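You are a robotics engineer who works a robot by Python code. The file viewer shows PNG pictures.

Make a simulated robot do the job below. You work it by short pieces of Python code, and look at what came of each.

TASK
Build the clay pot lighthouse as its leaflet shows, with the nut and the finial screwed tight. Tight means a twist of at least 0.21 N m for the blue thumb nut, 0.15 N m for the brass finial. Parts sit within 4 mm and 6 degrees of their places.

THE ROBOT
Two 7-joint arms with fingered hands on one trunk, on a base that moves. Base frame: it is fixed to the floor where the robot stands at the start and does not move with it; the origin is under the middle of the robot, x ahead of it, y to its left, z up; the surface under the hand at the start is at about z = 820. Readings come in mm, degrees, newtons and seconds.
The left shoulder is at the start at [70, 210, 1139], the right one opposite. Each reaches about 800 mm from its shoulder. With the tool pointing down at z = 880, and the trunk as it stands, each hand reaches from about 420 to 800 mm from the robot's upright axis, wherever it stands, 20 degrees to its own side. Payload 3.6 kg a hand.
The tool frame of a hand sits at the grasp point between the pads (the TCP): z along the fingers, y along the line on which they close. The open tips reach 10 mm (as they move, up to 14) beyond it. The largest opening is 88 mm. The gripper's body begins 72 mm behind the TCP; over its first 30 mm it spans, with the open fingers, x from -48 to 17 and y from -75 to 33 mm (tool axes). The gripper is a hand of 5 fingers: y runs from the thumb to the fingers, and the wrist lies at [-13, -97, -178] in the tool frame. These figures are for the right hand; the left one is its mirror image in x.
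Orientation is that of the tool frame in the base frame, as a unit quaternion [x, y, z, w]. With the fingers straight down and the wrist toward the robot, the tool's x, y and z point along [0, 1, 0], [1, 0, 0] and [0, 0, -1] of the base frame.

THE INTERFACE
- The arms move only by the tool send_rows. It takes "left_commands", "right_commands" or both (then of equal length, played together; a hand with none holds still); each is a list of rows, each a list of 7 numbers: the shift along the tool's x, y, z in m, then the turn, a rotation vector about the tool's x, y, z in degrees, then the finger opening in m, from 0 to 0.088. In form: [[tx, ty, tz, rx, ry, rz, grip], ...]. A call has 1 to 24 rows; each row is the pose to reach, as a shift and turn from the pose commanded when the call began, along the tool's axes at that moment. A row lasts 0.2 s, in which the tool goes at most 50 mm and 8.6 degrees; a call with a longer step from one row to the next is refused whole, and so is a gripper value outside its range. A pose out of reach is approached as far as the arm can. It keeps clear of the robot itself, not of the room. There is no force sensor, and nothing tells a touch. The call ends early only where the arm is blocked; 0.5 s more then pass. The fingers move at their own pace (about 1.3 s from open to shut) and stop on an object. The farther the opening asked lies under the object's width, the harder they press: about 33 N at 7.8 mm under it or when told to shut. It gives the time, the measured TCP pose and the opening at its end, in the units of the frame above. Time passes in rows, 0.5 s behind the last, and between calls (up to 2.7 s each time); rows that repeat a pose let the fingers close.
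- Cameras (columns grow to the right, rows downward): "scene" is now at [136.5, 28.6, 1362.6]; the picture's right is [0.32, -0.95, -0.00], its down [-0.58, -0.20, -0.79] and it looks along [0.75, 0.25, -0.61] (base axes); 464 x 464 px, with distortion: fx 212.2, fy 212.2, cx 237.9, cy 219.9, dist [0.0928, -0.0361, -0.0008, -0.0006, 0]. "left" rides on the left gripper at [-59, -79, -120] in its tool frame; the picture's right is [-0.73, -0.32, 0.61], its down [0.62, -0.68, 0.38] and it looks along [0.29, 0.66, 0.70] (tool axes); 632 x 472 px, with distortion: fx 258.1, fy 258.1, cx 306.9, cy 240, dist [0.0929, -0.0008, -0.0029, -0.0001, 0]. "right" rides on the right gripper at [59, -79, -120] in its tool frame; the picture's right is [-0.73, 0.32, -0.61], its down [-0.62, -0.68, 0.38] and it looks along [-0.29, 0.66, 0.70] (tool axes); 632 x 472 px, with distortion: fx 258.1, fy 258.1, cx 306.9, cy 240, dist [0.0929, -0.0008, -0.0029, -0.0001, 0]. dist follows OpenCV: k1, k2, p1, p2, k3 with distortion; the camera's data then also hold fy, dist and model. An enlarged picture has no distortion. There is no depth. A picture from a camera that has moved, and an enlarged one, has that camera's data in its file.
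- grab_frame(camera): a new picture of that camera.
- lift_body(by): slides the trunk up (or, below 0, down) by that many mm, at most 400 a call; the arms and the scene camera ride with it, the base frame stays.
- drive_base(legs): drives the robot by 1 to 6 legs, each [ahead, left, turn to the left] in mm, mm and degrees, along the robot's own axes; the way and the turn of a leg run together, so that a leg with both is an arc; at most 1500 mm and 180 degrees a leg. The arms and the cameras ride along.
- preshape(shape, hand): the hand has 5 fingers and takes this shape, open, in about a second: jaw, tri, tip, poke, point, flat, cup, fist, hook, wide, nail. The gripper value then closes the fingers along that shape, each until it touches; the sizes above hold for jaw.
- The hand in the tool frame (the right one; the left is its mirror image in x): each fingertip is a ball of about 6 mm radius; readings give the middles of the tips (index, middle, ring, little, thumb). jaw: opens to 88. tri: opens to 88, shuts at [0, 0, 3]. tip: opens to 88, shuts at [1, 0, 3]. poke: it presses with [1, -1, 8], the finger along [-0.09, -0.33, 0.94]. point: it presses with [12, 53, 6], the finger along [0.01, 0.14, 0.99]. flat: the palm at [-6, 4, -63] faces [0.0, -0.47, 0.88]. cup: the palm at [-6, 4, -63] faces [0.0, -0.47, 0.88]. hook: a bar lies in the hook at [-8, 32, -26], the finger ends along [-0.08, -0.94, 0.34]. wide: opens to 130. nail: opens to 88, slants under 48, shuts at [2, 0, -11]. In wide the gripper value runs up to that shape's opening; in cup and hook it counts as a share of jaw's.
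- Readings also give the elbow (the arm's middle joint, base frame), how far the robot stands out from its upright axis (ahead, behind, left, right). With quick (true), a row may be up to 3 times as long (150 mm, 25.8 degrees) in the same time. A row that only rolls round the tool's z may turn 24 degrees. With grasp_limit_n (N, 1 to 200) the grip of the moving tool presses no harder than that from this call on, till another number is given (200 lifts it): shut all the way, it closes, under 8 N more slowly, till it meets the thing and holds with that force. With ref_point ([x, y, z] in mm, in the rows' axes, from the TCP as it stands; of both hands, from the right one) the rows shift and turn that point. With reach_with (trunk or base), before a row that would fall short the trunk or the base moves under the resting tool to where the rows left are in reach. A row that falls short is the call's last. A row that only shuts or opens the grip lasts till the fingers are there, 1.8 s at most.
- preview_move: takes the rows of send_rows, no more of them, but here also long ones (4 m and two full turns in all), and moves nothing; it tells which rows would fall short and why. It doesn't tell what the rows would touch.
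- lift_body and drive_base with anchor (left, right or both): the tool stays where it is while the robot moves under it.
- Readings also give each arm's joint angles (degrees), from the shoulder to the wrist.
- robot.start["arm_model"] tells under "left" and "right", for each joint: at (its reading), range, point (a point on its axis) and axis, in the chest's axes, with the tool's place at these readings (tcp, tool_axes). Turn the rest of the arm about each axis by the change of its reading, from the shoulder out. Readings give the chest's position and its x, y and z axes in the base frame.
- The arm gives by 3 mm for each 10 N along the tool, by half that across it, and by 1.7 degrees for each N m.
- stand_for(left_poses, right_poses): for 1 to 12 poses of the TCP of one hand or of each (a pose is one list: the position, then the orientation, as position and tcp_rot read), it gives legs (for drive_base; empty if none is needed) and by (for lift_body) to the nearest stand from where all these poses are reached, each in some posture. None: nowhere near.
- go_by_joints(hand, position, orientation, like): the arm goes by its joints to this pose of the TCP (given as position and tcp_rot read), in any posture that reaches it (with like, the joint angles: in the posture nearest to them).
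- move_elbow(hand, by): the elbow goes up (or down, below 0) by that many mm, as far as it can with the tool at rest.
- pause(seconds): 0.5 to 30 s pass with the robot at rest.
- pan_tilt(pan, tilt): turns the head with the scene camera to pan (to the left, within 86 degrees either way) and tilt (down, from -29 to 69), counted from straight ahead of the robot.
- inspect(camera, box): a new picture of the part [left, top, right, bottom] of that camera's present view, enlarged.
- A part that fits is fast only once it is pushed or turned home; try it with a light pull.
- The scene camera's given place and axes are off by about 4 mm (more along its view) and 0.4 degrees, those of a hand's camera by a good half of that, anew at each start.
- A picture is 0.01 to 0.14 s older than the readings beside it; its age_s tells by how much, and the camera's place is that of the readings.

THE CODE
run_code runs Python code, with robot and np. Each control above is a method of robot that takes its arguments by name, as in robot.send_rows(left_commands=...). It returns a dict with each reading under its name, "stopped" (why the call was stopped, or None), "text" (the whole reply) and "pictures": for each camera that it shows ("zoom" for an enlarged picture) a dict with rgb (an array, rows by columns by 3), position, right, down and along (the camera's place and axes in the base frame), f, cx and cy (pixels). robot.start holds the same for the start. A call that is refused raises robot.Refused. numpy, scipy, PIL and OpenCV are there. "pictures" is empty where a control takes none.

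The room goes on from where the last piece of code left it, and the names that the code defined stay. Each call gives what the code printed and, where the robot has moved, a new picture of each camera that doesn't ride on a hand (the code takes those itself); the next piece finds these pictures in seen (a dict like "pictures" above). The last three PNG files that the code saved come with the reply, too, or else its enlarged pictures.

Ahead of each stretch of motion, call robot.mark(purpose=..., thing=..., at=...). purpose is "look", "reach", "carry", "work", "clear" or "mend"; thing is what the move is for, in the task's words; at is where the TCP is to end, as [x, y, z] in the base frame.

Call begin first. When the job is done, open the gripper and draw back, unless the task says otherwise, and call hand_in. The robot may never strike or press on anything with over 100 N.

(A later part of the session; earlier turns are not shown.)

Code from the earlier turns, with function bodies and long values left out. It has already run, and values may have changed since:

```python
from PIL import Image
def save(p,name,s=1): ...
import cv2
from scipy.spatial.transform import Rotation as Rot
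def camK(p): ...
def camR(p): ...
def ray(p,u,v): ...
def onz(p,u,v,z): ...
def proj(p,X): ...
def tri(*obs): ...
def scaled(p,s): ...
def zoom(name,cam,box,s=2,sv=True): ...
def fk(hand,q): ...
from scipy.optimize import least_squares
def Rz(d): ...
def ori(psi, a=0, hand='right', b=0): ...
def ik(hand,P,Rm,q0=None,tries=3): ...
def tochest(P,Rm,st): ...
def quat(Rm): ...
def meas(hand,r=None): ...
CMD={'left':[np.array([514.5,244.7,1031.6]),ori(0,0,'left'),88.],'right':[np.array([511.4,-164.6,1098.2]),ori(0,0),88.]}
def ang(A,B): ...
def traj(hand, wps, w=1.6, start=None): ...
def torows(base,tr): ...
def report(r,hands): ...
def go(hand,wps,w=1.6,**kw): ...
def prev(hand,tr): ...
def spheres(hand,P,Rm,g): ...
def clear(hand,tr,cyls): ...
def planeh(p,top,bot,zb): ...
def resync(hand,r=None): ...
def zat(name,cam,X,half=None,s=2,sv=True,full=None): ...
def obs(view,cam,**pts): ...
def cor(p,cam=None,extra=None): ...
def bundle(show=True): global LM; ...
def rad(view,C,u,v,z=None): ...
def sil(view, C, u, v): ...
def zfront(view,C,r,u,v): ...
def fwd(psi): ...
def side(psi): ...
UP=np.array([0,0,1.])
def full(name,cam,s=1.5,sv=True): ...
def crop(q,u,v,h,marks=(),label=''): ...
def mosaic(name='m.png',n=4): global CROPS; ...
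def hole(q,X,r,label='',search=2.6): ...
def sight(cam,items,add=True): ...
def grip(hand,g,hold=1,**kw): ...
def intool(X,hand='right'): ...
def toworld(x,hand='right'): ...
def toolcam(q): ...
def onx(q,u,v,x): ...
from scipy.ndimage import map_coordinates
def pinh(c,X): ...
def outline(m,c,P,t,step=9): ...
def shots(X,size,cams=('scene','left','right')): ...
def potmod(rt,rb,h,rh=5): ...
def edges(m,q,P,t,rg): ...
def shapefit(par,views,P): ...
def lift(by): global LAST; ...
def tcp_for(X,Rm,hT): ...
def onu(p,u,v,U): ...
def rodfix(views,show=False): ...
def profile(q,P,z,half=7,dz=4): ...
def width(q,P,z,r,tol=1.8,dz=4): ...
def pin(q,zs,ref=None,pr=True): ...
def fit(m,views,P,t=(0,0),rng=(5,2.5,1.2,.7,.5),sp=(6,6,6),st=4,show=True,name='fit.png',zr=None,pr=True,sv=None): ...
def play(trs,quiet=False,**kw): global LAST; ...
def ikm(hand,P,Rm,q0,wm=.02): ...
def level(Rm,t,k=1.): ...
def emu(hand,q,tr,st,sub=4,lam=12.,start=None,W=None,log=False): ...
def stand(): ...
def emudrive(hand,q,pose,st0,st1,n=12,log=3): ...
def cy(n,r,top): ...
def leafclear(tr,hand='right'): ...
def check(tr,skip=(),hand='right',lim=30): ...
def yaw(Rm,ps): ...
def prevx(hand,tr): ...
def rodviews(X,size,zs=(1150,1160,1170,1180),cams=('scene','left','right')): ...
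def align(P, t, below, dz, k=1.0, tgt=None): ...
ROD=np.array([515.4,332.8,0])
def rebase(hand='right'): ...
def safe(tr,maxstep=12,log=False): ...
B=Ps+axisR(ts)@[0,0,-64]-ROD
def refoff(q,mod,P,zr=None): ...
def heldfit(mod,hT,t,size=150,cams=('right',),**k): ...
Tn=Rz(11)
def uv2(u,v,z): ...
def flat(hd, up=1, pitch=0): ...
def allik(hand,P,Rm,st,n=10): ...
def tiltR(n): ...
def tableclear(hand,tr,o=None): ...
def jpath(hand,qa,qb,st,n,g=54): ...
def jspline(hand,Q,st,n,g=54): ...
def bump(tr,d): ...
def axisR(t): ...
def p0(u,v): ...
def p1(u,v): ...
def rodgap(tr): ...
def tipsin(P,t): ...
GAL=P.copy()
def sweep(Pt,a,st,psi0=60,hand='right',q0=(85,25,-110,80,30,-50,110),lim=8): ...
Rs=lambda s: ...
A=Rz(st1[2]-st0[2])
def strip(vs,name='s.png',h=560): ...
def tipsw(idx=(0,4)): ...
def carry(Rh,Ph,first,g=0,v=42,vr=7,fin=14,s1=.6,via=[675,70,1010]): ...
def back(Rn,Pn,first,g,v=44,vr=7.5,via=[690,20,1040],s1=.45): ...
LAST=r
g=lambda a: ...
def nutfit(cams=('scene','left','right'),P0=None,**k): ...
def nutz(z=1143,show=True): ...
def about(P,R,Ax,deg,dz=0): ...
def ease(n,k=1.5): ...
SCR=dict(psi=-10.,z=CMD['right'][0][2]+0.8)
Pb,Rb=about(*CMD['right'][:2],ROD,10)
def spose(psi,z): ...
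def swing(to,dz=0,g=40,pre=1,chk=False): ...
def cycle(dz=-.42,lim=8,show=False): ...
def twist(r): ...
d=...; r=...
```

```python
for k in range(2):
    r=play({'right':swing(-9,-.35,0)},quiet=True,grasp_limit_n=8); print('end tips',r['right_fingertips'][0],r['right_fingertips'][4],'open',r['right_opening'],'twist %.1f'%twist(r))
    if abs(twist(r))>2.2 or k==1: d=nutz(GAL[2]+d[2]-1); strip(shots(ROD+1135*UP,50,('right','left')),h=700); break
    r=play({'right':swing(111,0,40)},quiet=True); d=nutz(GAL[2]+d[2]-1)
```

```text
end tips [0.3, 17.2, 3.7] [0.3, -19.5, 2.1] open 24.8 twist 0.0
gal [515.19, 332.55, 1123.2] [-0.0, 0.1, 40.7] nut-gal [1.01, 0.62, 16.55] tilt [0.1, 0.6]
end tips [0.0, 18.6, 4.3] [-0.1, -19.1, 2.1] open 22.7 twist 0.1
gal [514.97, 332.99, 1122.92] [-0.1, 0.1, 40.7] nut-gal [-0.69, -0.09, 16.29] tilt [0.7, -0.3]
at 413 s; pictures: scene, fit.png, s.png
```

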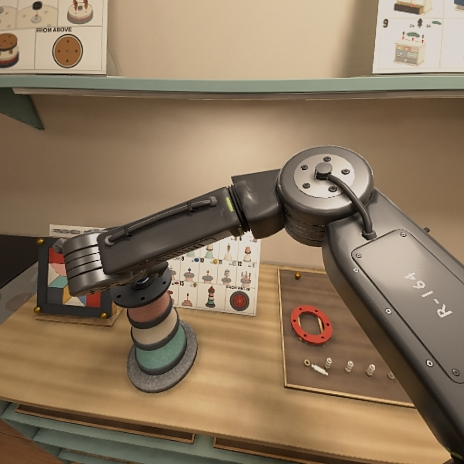

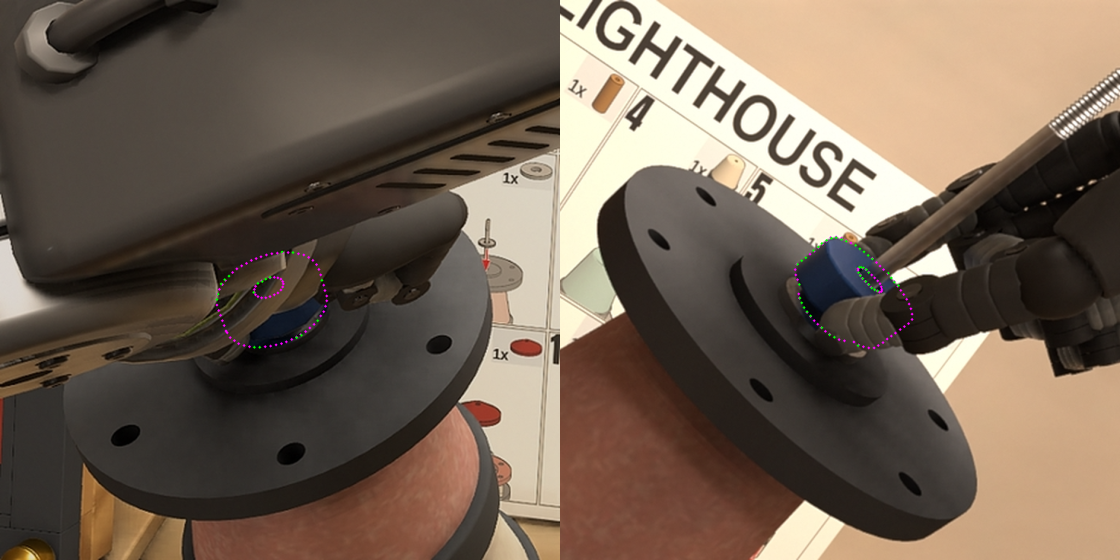

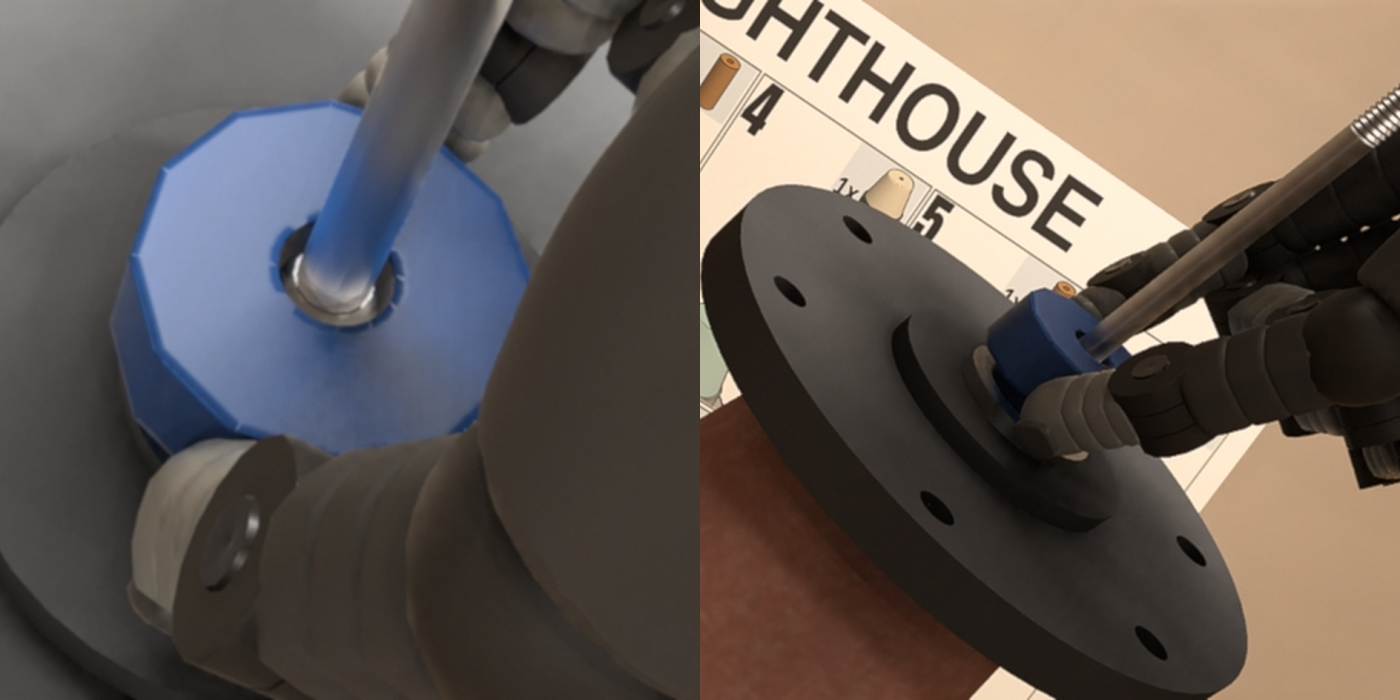

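```python
def phase(cam='right',Pn=None,R0=15.,N=12,mod='nut',q=None):
    Pn=np.array([ROD[0],ROD[1],GAL[2]+15.8]) if Pn is None else Pn
    q=q or shots(Pn,55,(cam,))[0]; P,t=fit(mod,[q],Pn,(0,0),rng=(3,1.5,.7,.5),st=.3,sp=(3,3,1),show=False,pr=False,sv=[[.01]*3]); c=cor(q)
    im=cv2.GaussianBlur(cv2.cvtColor(q['rgb'].astype(np.float32)/255,cv2.COLOR_RGB2Lab),(0,0),1.2)
    th=np.radians(np.arange(0,360,1.5)); rr=np.arange(R0-1.6,R0+1.2,.04)
    X_=P+np.stack([np.outer(np.cos(th),rr),np.outer(np.sin(th),rr),np.zeros((len(th),len(rr)))],-1); uv=pinh(c,X_.reshape(-1,3))
    A=np.stack([map_coordinates(im[...,k],[uv[:,1],uv[:,0]],order=1,mode='nearest') for k in range(3)],-1).reshape(len(th),len(rr),3)
    G=np.linalg.norm(A[:,4:]-A[:,:-4],axis=2); G=np.minimum(G,np.percentile(G,97)); rr2=rr[2:-2]; best=[]; h=np.pi/N
    for ph in np.arange(0,360/N,.5):
        pr=R0*np.cos(h)/np.cos((th-np.radians(ph))%(2*h)-h); s=0
        for seg in np.array_split(np.arange(len(th)),8):
            s+=max(map_coordinates(G,[seg,(pr[seg]+o-rr2[0])/.04],order=1,mode='nearest').sum() for o in np.arange(-.6,.6,.06))
        best.append(s)
    best=np.array(best); return float(np.argmax(best)*.5),round(float(best.max()/best.min()),2)
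def psinow(): R_=meas('right')[1]; return float(np.degrees(np.arctan2(R_[1,1],R_[0,1])))
print('phase',phase(),'psi',psinow())
r=play({'right':swing(111,0,40)},quiet=True); d=nutz(GAL[2]+d[2]-1,False); print('phase',phase(),phase('scene'),'psi',psinow())
r=play({'right':swing(51,-.15,0)},quiet=True,grasp_limit_n=10); print('end tips',r['right_fingertips'][0],r['right_fingertips'][4],'open',r['right_opening'],'twist %.1f'%twist(r)); print('phase',phase(),'psi',psinow())
d=nutz(GAL[2]+d[2]-1); strip(shots(ROD+1135*UP,50,('right','left')),h=700)
```

```text
phase (14.0, 1.4) psi -8.9032857369338
gal [515.39, 332.49, 1123.14] [-0.0, 0.1, 40.7] nut-gal [0.72, 0.47, 16.44] tilt [0.0, 0.8]
phase (14.0, 1.59) (14.0, 1.11) psi 110.90865127857225
Traceback (most recent call last):
  File "code150", line 18, in <module>
    r=play({'right':swing(51,-.15,0)},quiet=True,grasp_limit_n=10); print('end tips',r['right_fingertips'][0],r['right_fingertips'][4],'open',r['right_opening'],'twist %.1f'%twist(r)); print('phase',phase(),'psi',psinow())
  File "code39", line 6, in play
    r=robot.send_rows(**{h+'_commands':torows(CMD[h],t[a:b]) for h,t in trs.items()},**kw); LAST=r
Refused: row 3 steps farther than a row can; nothing moved
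at 417 s; pictures: scene, 1072_zoom.png, 1074_zoom.png, 1076_zoom.png
```

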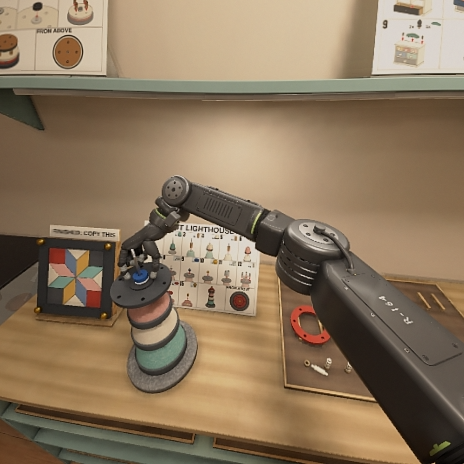

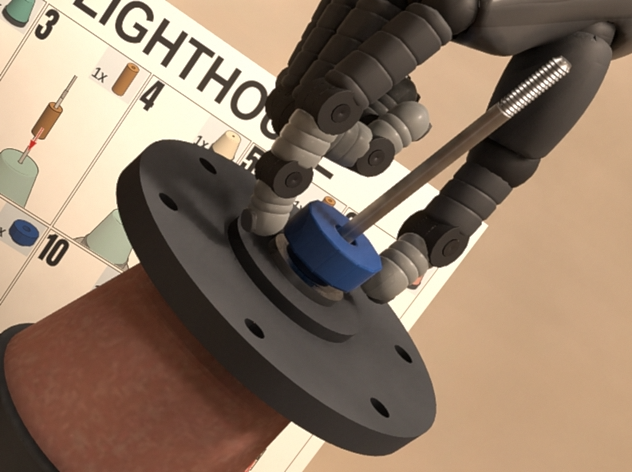

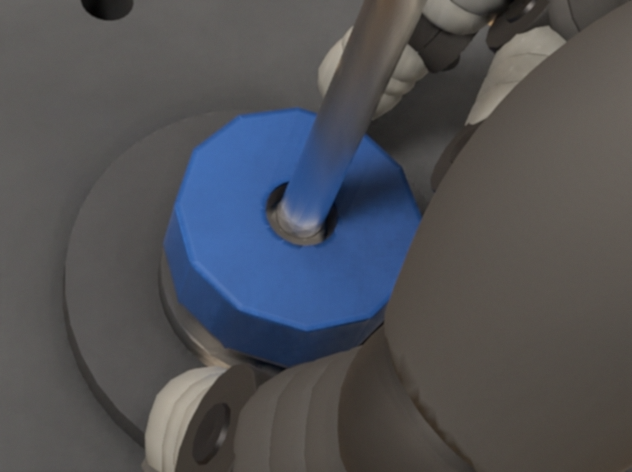

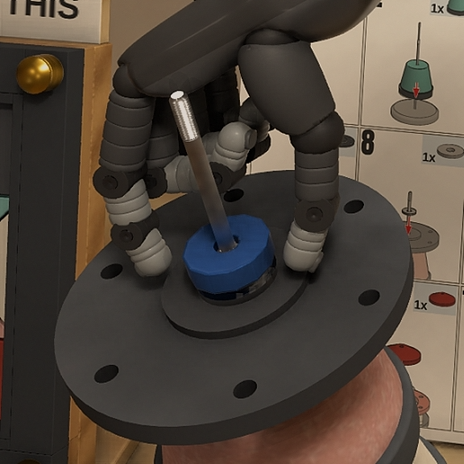

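```python
SCR['psi']=111; SCR['z']=CMD['right'][0][2]
def swing(to,dz=0,g=40,pre=1,chk=False,rate=8.5):
    p0,z0=SCR['psi'],CMD['right'][0][2]; n=2; z1=SCR['z']+dz
    while np.diff(np.r_[0,ease(n)]).max()*abs(to-p0)>rate: n+=1
    tr=[(*CMD['right'][:2],g)]*pre+[(*spose(p0+(to-p0)*s,z0+(z1-z0)*s),g) for s in ease(n)]
    if chk: safe(tr,22)
    SCR['psi']=to; SCR['z']=z1; return tr
def rep():
    r=LAST; e=Rot.from_matrix(meas('right')[1]@CMD['right'][1].T).as_rotvec(degrees=True)
    print('tips',r['right_fingertips'][0],r['right_fingertips'][4],'open',r['right_opening'],'twist %.1f'%twist(r),'phase',phase(),'psi %.1f'%psinow(),'roterr',e.round(2).tolist(),'perr',meas('right')[0]-CMD['right'][0])
r=play({'right':swing(91,0,0,rate=6)},quiet=True,grasp_limit_n=10); rep()
d=nutz(GAL[2]+d[2]-1); strip(shots(ROD+1135*UP,50,('right','left')),h=700)
```

```text
tips [0.7, 16.4, 3.6] [-1.6, -20.5, 1.3] open 21.9 twist 2.3 phase (26.5, 1.51) psi 91.1 roterr [-0.16, 0.09, 0.11] perr [-0.2  0.7 -0.2]
gal [515.01, 332.64, 1123.17] [-0.0, 0.1, 40.6] nut-gal [0.82, 0.58, 16.27] tilt [-0.1, 0.8]
at 420 s; pictures: scene, fit.png, s.png
```

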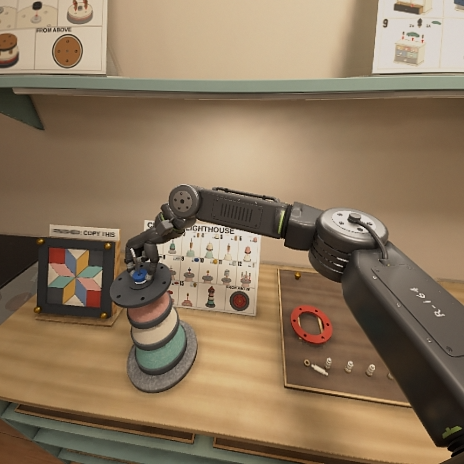

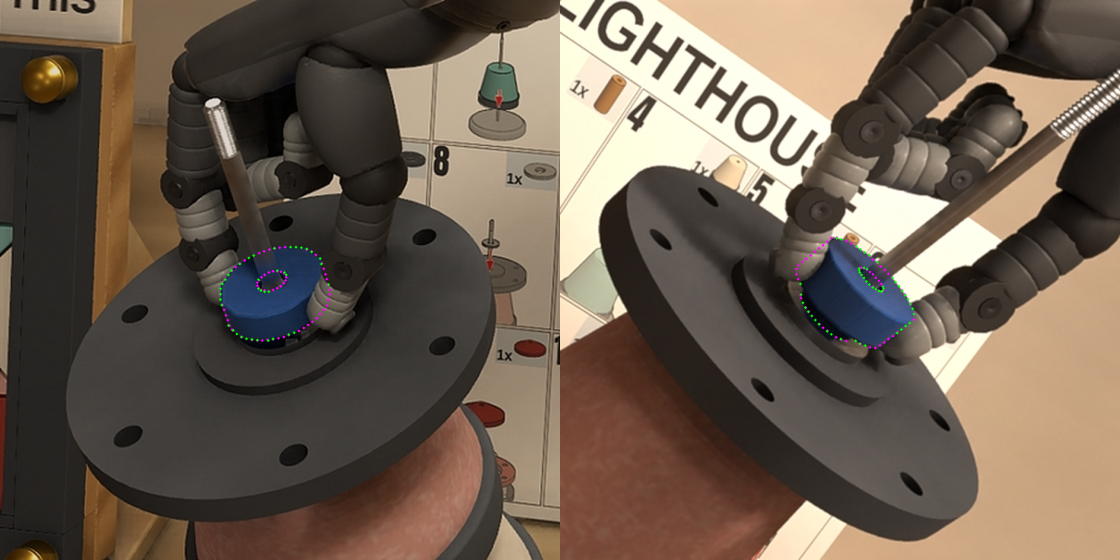

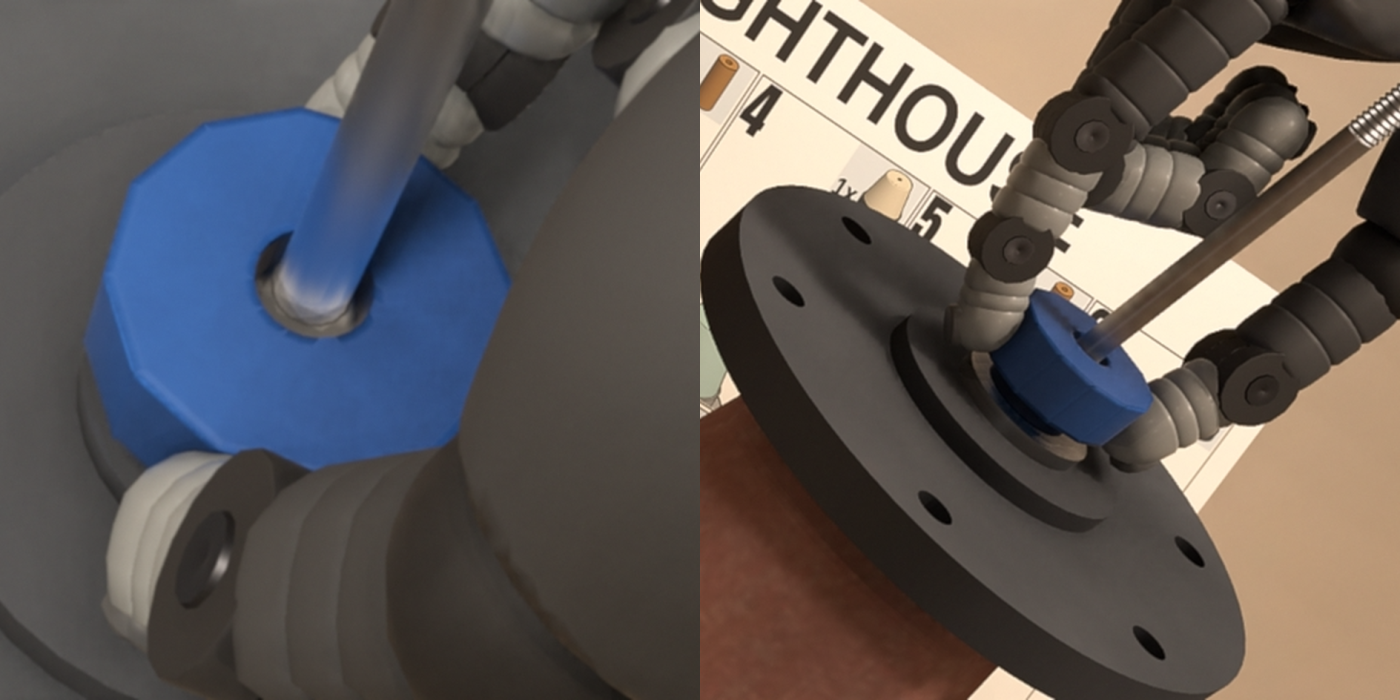

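```python
r=play({'right':swing(71,0,0,rate=6)},quiet=True,grasp_limit_n=15); rep()
d=nutz(GAL[2]+d[2]-1)
```

```text
tips [3.0, 15.3, 4.5] [-0.6, -18.9, 2.7] open 20.8 twist 3.6 phase (10.0, 1.38) psi 71.0 roterr [-0.2, 0.05, -0.0] perr [ 1.   0.5 -1.4]
gal [515.1, 332.68, 1123.11] [-0.0, 0.1, 40.4] nut-gal [0.94, 0.64, 16.19] tilt [0.2, 0.7]
at 422 s; pictures: scene, fit.png
```

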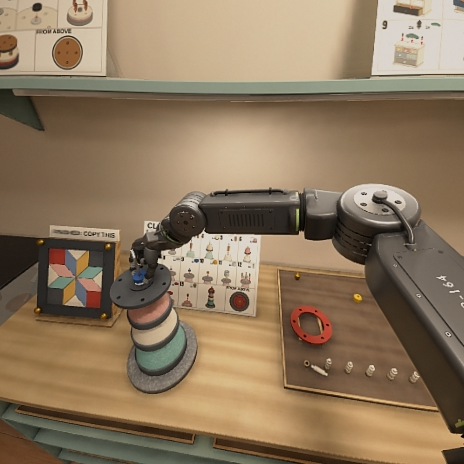

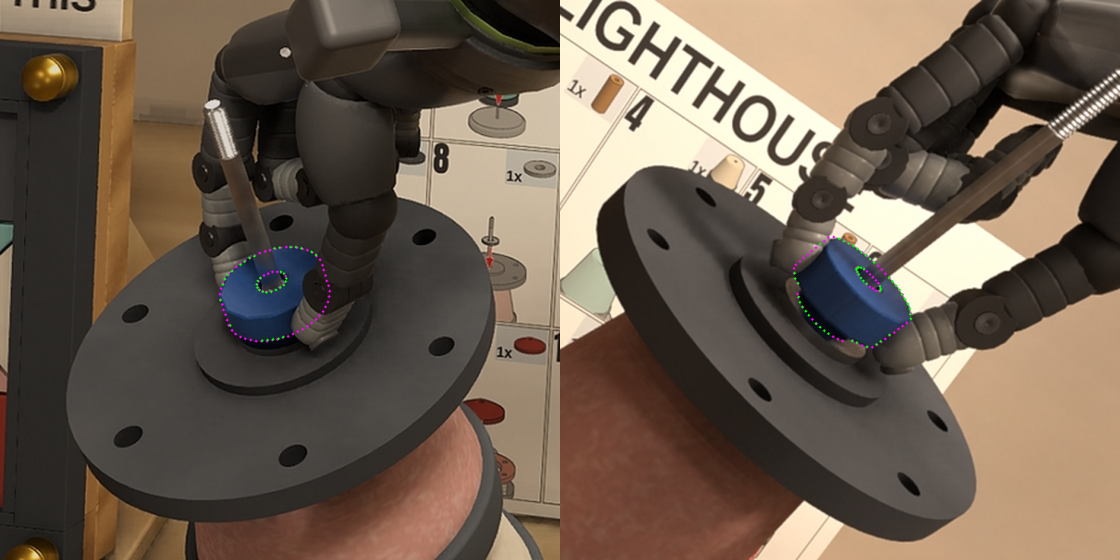

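```python
r=play({'right':swing(51,0,0,rate=6)},quiet=True,grasp_limit_n=20); rep()
d=nutz(GAL[2]+d[2]-1); strip(shots(ROD+1135*UP,50,('right','left')),h=700)
```

```text
tips [-0.7, 16.3, 3.8] [1.0, -18.6, 1.9] open 19.1 twist -1.7 phase (12.5, 1.45) psi 51.4 roterr [0.42, 0.15, 0.38] perr [-0.4  1.4 -0.3]
gal [515.16, 332.83, 1122.93] [-0.0, 0.1, 40.2] nut-gal [0.75, 0.5, 16.36] tilt [-0.0, 0.7]
at 423 s; pictures: scene, fit.png, s.png
```

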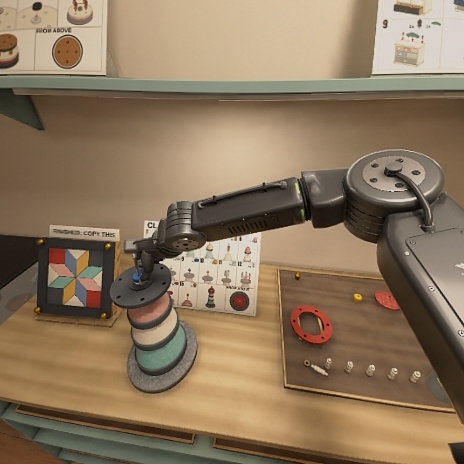

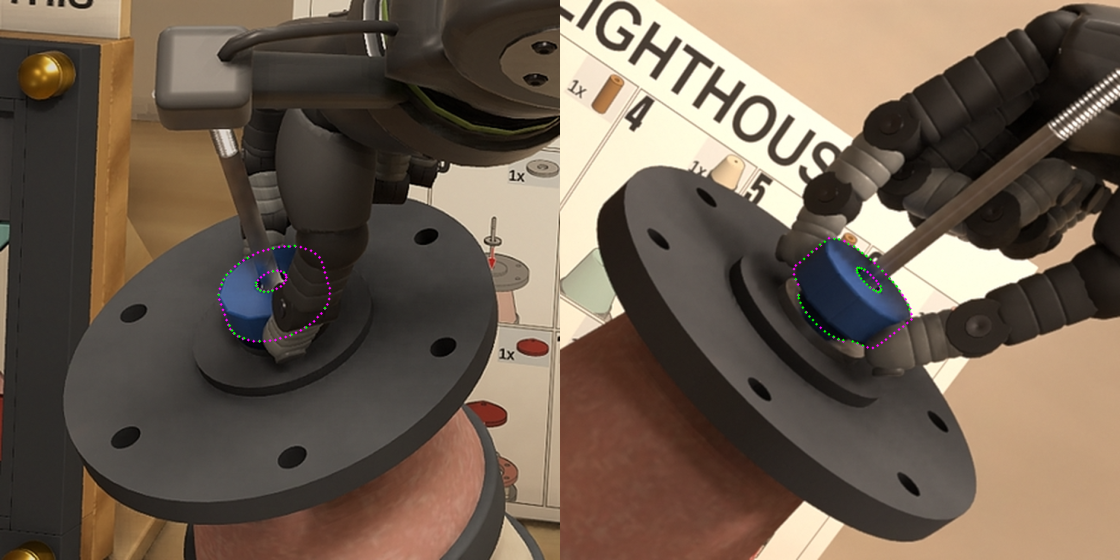

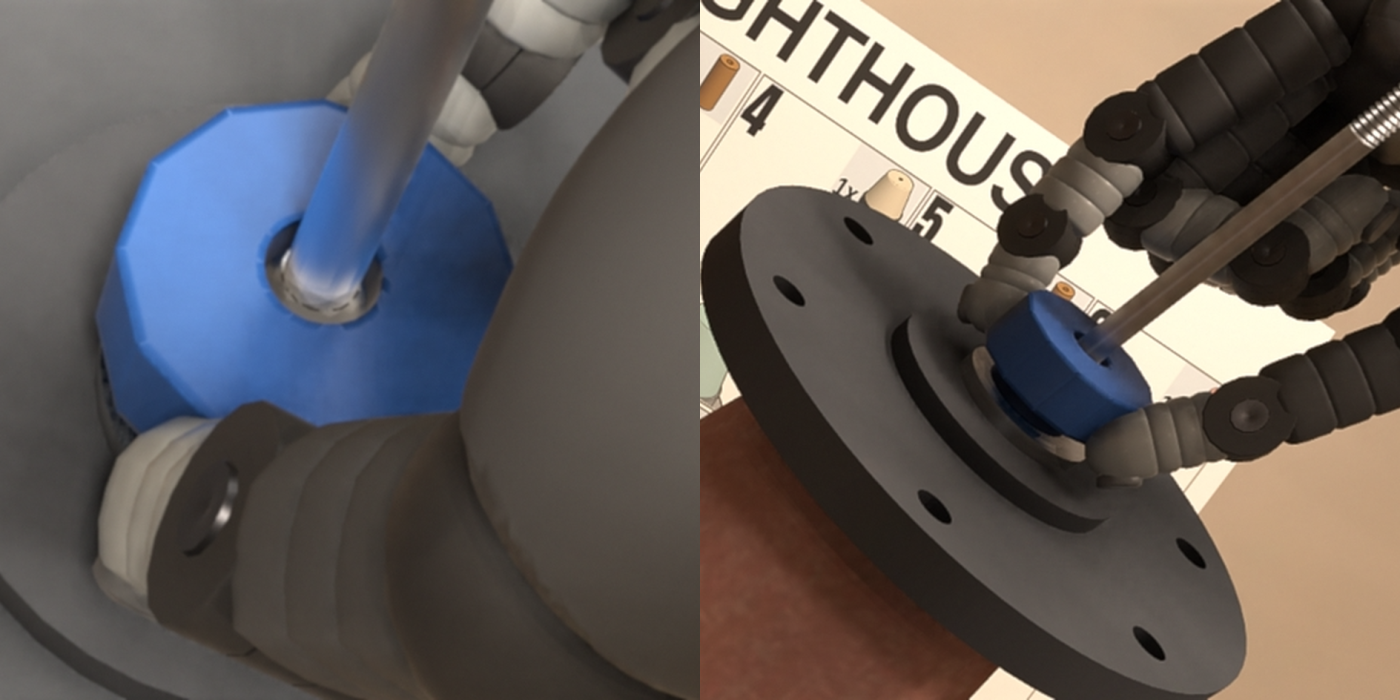

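```python
r=play({'right':swing(41,0,0,rate=5,pre=0)},quiet=True); rep()
d=nutz(GAL[2]+d[2]-1); strip(shots(ROD+1135*UP,50,('right','left')),h=700)
```

```text
tips [-0.7, 16.3, 3.8] [1.0, -18.6, 1.9] open 19.0 twist -1.7 phase (3.0, 1.4) psi 41.2 roterr [0.21, 0.17, 0.21] perr [-0.5  1.5 -0.4]
gal [515.16, 332.99, 1122.81] [-0.0, 0.1, 40.2] nut-gal [0.78, 0.32, 16.46] tilt [0.2, 0.7]
at 424 s; pictures: scene, fit.png, s.png
```

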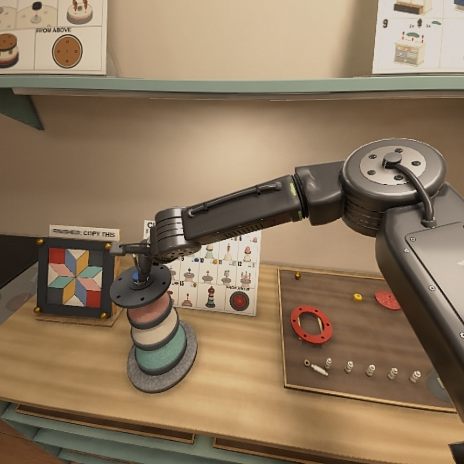

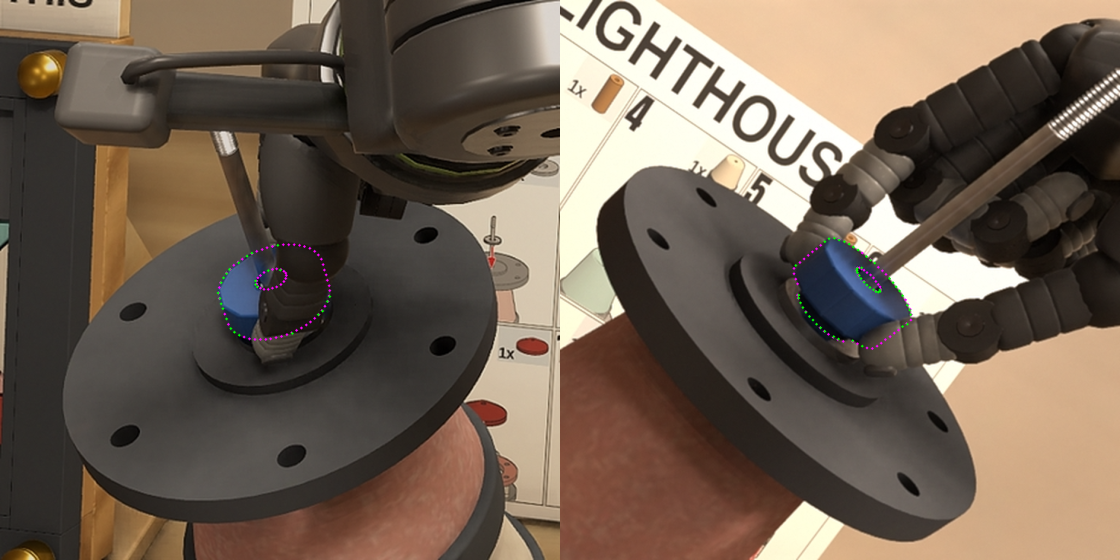

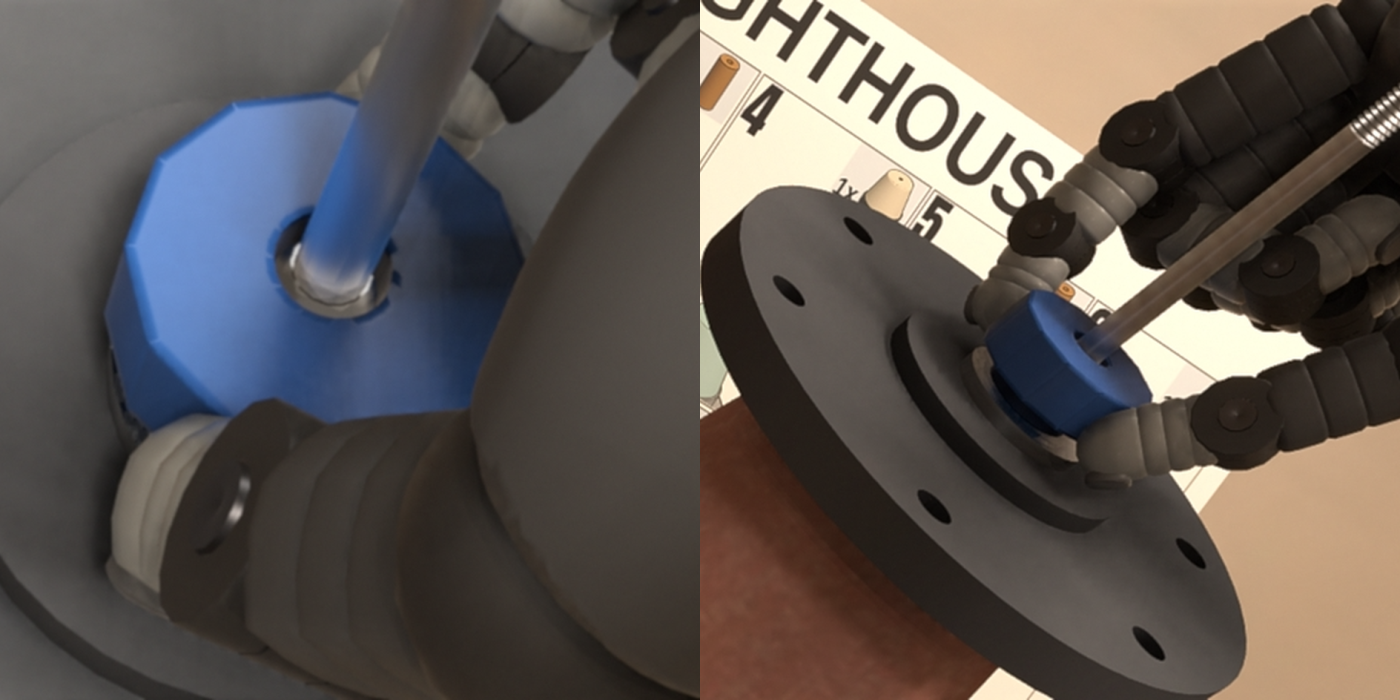

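```python
for to in (16,-9):
    r=play({'right':swing(to,-.08,0,rate=7,pre=0)},quiet=True); rep()
d=nutz(GAL[2]+d[2]-1); strip(shots(ROD+1135*UP,50,('right','left')),h=700)
```

```text
tips [0.1, 16.8, 3.4] [-2.3, -19.0, 0.9] open 19.1 twist 2.4 phase (14.5, 1.37) psi 16.4 roterr [0.3, 0.0, 0.4] perr [0.2 1.6 0.7]
tips [0.1, 16.8, 3.4] [-2.8, -18.4, 2.4] open 19.1 twist 2.9 phase (1.0, 1.46) psi -8.5 roterr [0.11, 0.23, 0.46] perr [ 0.1 -1.   0.5]
gal [515.48, 332.93, 1122.64] [-0.1, 0.1, 40.1] nut-gal [0.96, 0.15, 16.61] tilt [0.2, 0.6]
at 427 s; pictures: scene, fit.png, s.png
```

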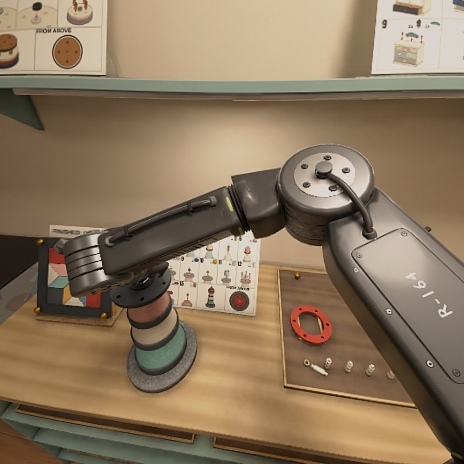

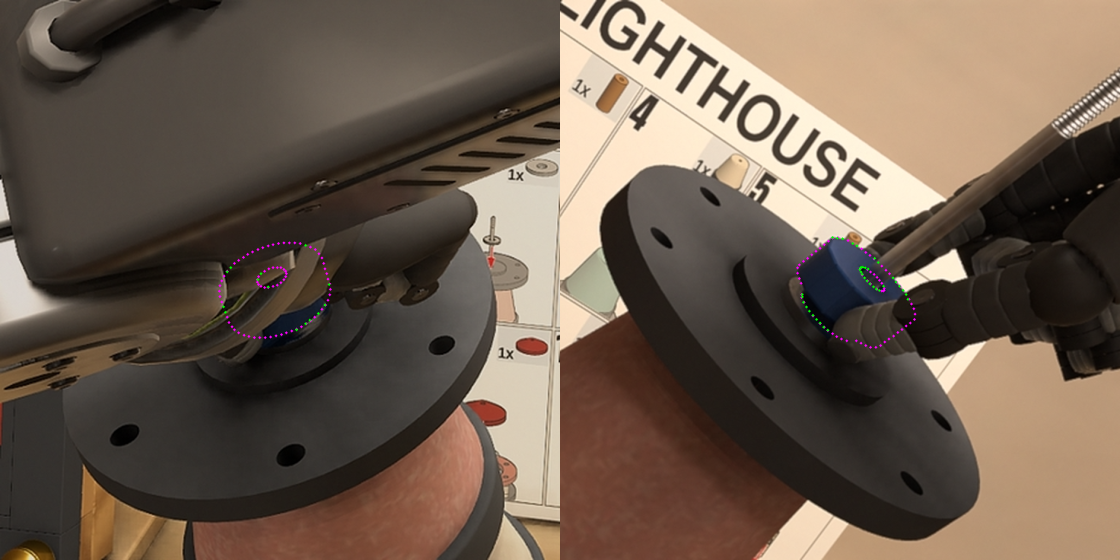

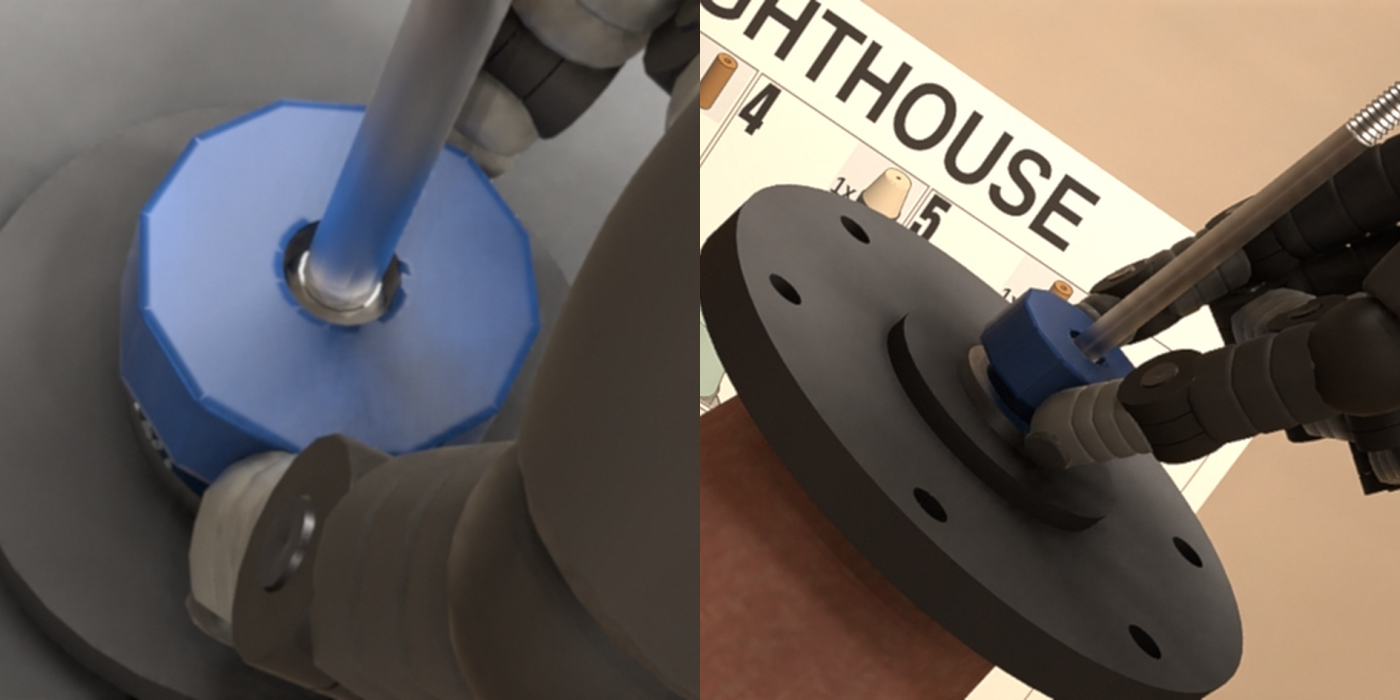

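```python
def snap():
    return robot.inspect(camera='right',box=[0,0,632,472])['pictures']['zoom']
def camrot(A,B,show=None):
    # motion of the hand camera between two pictures, from points on the table top and the gallery's top
    a=cv2.cvtColor(A['rgb'],cv2.COLOR_RGB2GRAY); b=cv2.cvtColor(B['rgb'],cv2.COLOR_RGB2GRAY); c=cor(A,'right'); H,W=a.shape
    mask=np.full((H,W),255,np.uint8); hs=cv2.GaussianBlur(a,(0,0),6); mask[int(H*.36):,int(W*.40):]=0; mask[int(H*.3):,int(W*.55):]=0
    p=cv2.goodFeaturesToTrack(cv2.GaussianBlur(a,(0,0),1.5),500,.01,12,mask=mask,blockSize=9); q,s,_=cv2.calcOpticalFlowPyrLK(a,b,p,None,winSize=(31,31),maxLevel=3); p2,_,_=cv2.calcOpticalFlowPyrLK(b,a,q,None,winSize=(31,31),maxLevel=3)
    ok=(s[:,0]==1)&(np.linalg.norm(p2-p,axis=2)[:,0]<.2); p=p[ok,0]; q=q[ok,0]; X_=[];keep=[]
    for u,v in p:
        w=camR(c)@[(u-c['cx'])/c['f'],(v-c['cy'])/c['fy'],1]; o=c['position']; X1=o+w*(1120-o[2])/w[2]
        if not(w[2]<0 and np.hypot(*(X1-ROD)[:2])<66):
            X1=o+w*(820-o[2])/w[2] if w[2]<-.1 else o+w*700
            if X1@Tn[:,0]<424: X1=o+w*(0-o[2])/w[2]
            if X1@Tn[:,0]>740: X1=o+w*(740-o@Tn[:,0])/(w@Tn[:,0])
        X_.append(X1)
    X_=np.array(X_); A0=np.array([ROD[0],ROD[1],1135])
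    def res(x): return (pinh(c,Rot.from_rotvec(x[3:],degrees=True).inv().apply(X_-A0-x[:3])+A0)-q).ravel()
    s=least_squares(res,np.zeros(6),loss='cauchy',f_scale=.3); e=np.linalg.norm(res(s.x).reshape(-1,2),axis=1)
    print('n',len(e),'inl',(e<.5).sum(),'shift',s.x[:3].round(2).tolist(),'rot',s.x[3:].round(3).tolist())
    if show:
        im=A['rgb'].copy()
        for a_,b_,k in zip(p,q,e): cv2.line(im,tuple(a_.astype(int)),tuple((a_+10*(b_-a_)).astype(int)),(0,255,0) if k<.5 else (255,0,0),2)
        Image.fromarray(im).save(show)
    return s.x
A=snap(); r=grip('right',40); B=snap(); x=camrot(A,B,'s.png'); rep()
```

```text
opening 40.2 tips [[-1.1, 25.6, 2.8], [-7.0, -4.2, -40.5], [-21.0, -5.8, -46.7], [-31.5, -6.4, -52.5], [-0.6, -26.3, 2.8]] pos err [-1.   0.5  0.6]
Traceback (most recent call last):
  File "code156", line 25, in <module>
    A=snap(); r=grip('right',40); B=snap(); x=camrot(A,B,'s.png'); rep()
                                              ~~~~~~^^^^^^^^^^^^^
  File "code156", line 10, in camrot
    w=camR(c)@[(u-c['cx'])/c['f'],(v-c['cy'])/c['fy'],1]; o=c['position']; X1=o+w*(1120-o[2])/w[2]
                                              ~^^^^^^
KeyError: 'fy'
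at 429 s; pictures: scene, 1138_zoom.png, 1140_zoom.png
```

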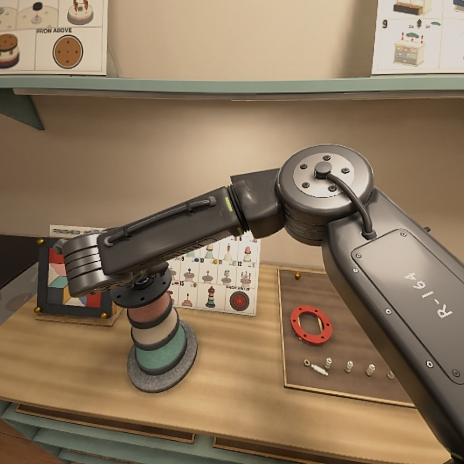

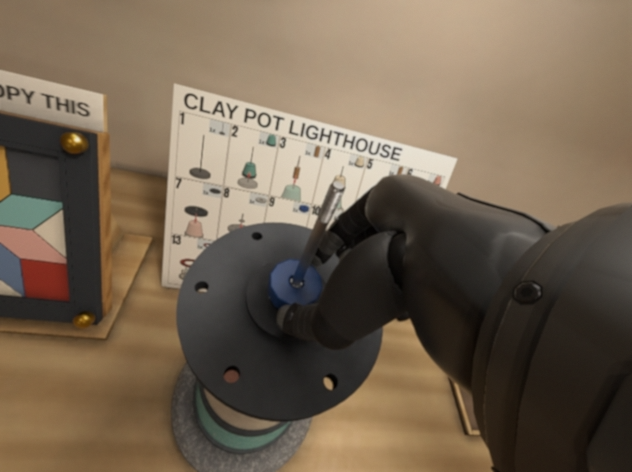

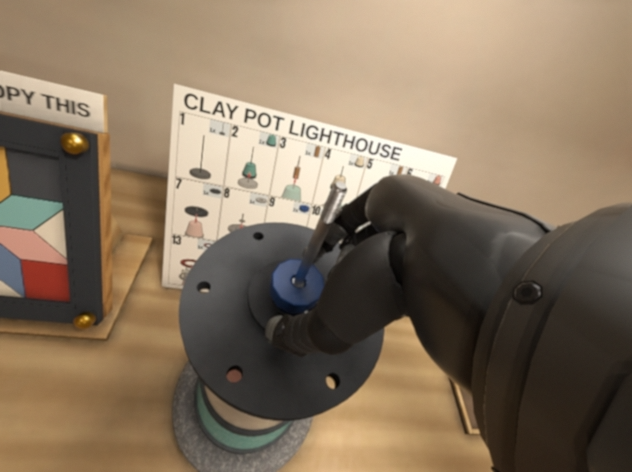

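```python
print(A['rgb'].shape,A['f'],A['cx'],A['cy'])
for q in (A,B): q['fy']=q['f']
x=camrot(A,B,'s.png'); rep()
```

```text
(472, 632, 3) 275.9 313.2 238.2
n 71 inl 52 shift [-0.42, 0.55, 0.19] rot [0.048, 0.031, -0.182]
tips [-1.1, 25.6, 2.8] [-0.6, -26.3, 2.8] open 40.2 twist -0.5 phase (2.0, 1.45) psi -8.7 roterr [0.1, 0.1, 0.26] perr [-1.   0.5  0.6]
at 429 s; pictures: s.png
```

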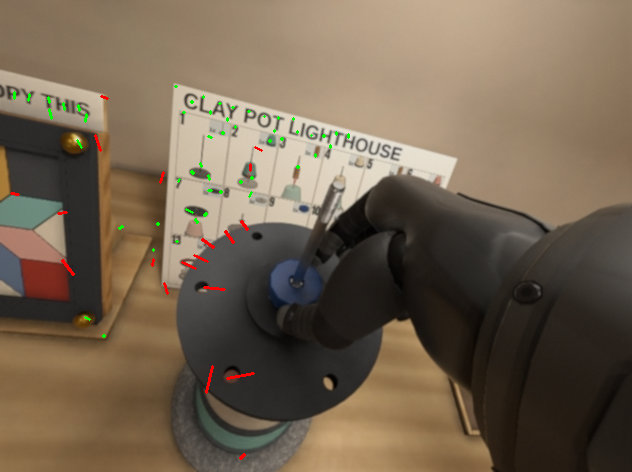

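```python
def snap():
    q=robot.inspect(camera='right',box=[0,0,632,472])['pictures']['zoom']; q['fy']=q['f']; return q
r=play({'right':swing(77,0,40,pre=0)},quiet=True); rep(); d=nutz(GAL[2]+15.3,False)
r=play({'right':swing(57,0,0,rate=6)},quiet=True,grasp_limit_n=30); rep()
r=play({'right':swing(42,0,0,rate=6,pre=0)},quiet=True); rep()
strip(shots(ROD+1135*UP,50,('right','left')),h=700)
```

```text
tips [-1.1, 25.6, 2.8] [-0.6, -26.3, 2.8] open 40.1 twist -0.5 phase (2.5, 1.47) psi 77.1 roterr [-0.33, 0.06, 0.06] perr [-1.7  0.7  0.1]
gal [514.94, 332.54, 1123.11] [-0.0, 0.1, 40.1] nut-gal [0.75, 0.6, 16.31] tilt [0.2, 0.8]
tips [1.4, 16.3, 2.9] [-6.1, -16.1, 1.0] open 21.0 twist 7.5 phase (1.0, 1.5) psi 57.5 roterr [0.1, 0.17, 0.48] perr [-2.5 -1.4 -1.1]
tips [0.8, 18.1, 3.3] [-3.9, -16.4, 0.9] open 20.1 twist 4.7 phase (14.5, 1.42) psi 42.7 roterr [0.22, 0.39, 0.66] perr [-2.5 -0.3 -0.5]
at 436 s; pictures: scene, s.png
```

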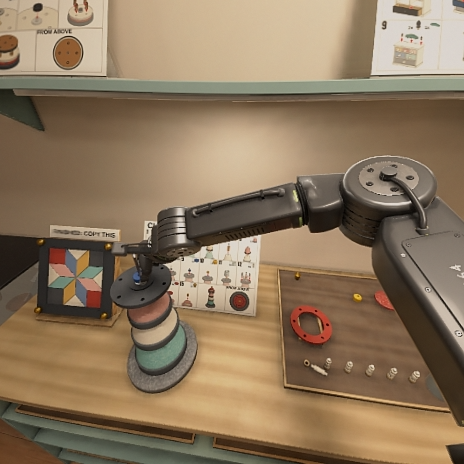

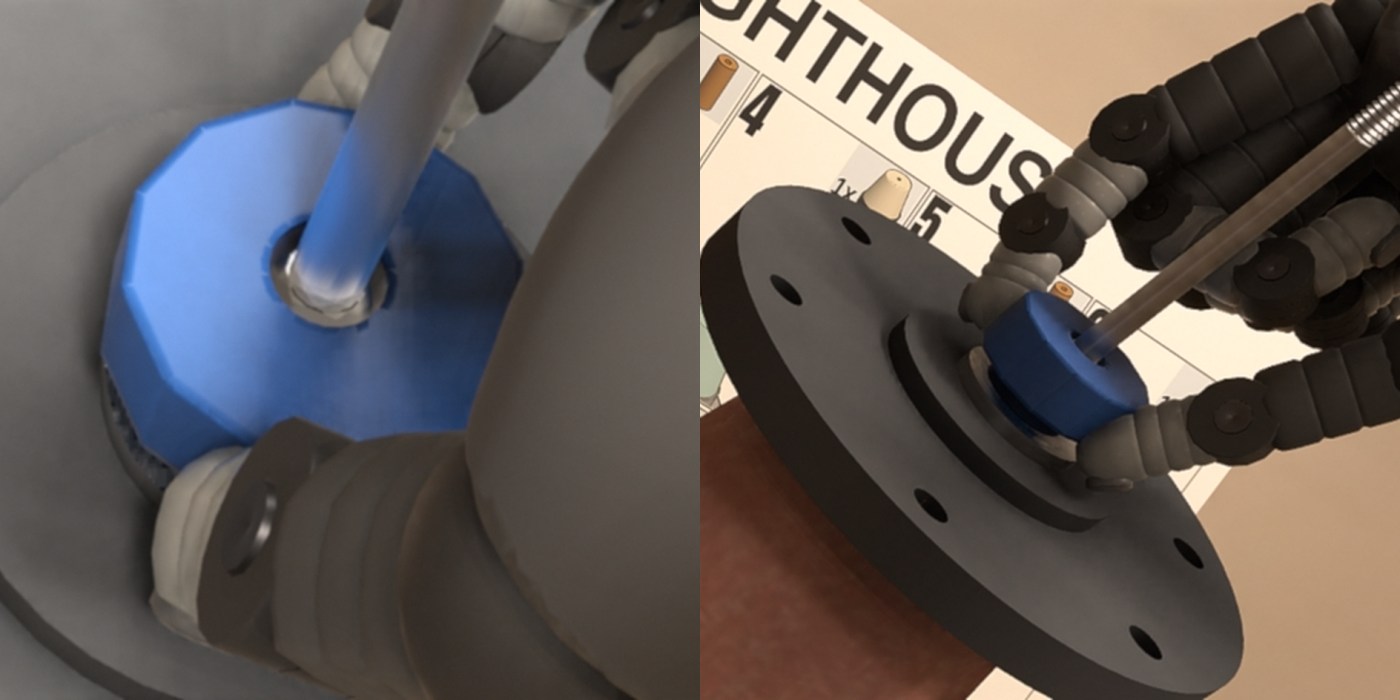

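```python
r=play({'right':swing(22,0,0,rate=6,pre=0)},quiet=True); rep(); d=nutz(GAL[2]+15.3,False)
strip(shots(ROD+1135*UP,50,('right','left')),h=700)
```

```text
tips [0.8, 18.1, 3.3] [-3.9, -16.4, 0.9] open 20.3 twist 4.7 phase (27.0, 1.42) psi 23.1 roterr [0.03, 0.3, 1.05] perr [-2.3 -0.2 -0.7]
gal [515.35, 332.98, 1122.7] [-0.1, 0.1, 39.9] nut-gal [0.75, 0.38, 16.44] tilt [0.3, 0.8]
at 437 s; pictures: scene, s.png
```

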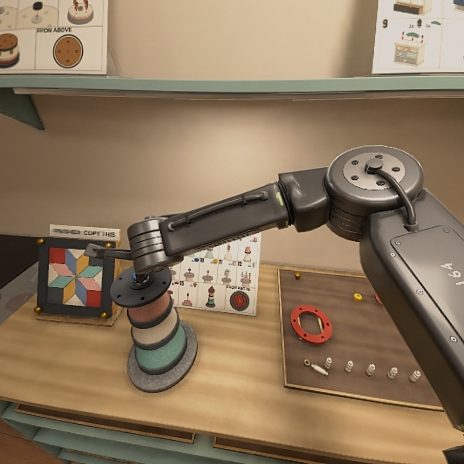

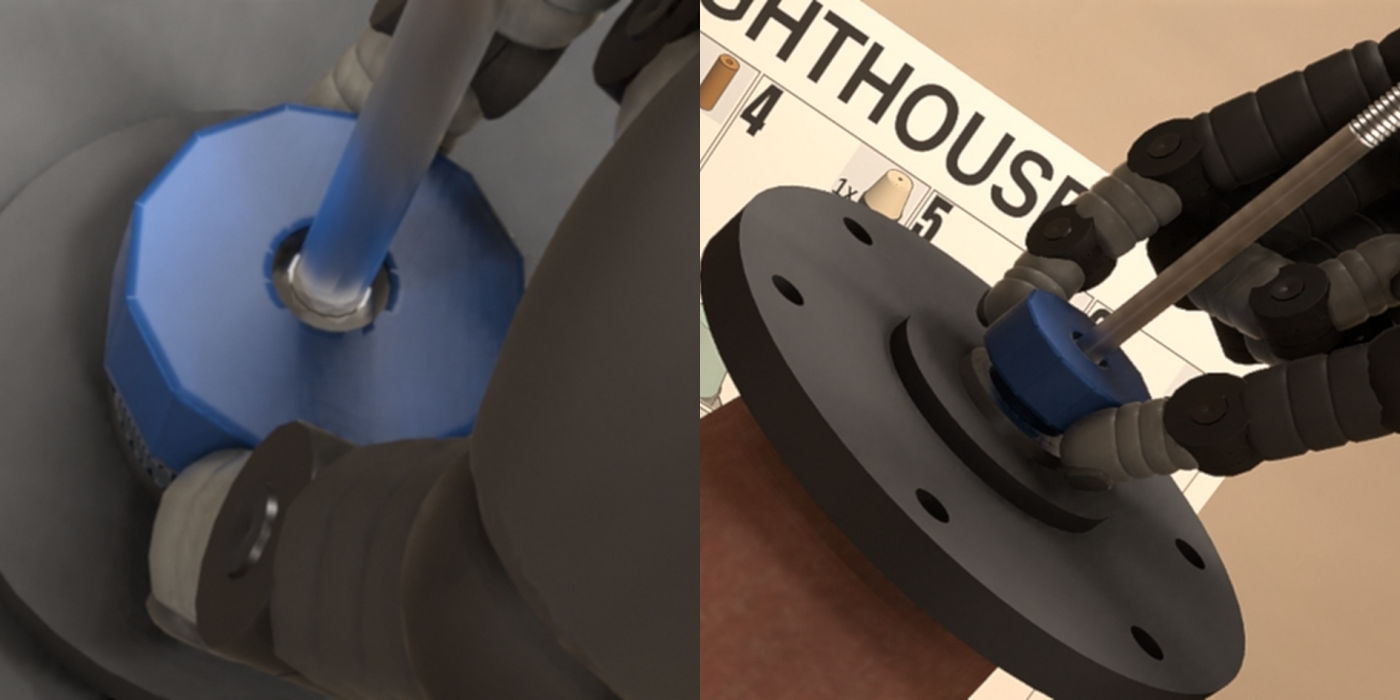

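```python
robot.mark(purpose='clear',thing='blue thumb nut',at=(CMD['right'][0]+[0,0,60]).tolist())
A=snap(); r=grip('right',42); B=snap(); x=camrot(A,B); rep()
d=nutz(GAL[2]+15.3)
```

```text
opening 53.0 tips [[0.8, 26.3, 3.2], [-8.4, -3.7, -40.1], [-20.2, -5.2, -47.4], [-31.3, -6.9, -52.1], [-4.8, -35.0, 2.2]] pos err [ 0.2  0.  -1.3]
n 53 inl 52 shift [-0.55, -1.35, 0.57] rot [-0.103, -0.064, -0.851]
tips [0.8, 26.3, 3.2] [-4.8, -35.0, 2.2] open 53.0 twist 5.6 phase (16.5, 1.13) psi 22.2 roterr [0.09, 0.25, 0.19] perr [ 0.2  0.  -1.3]
gal [514.87, 331.54, 1123.81] [0.4, 0.1, 39.3] nut-gal [-1.5, 0.19, 15.6] tilt [1.3, -0.8]
at 439 s; pictures: scene, fit.png
```

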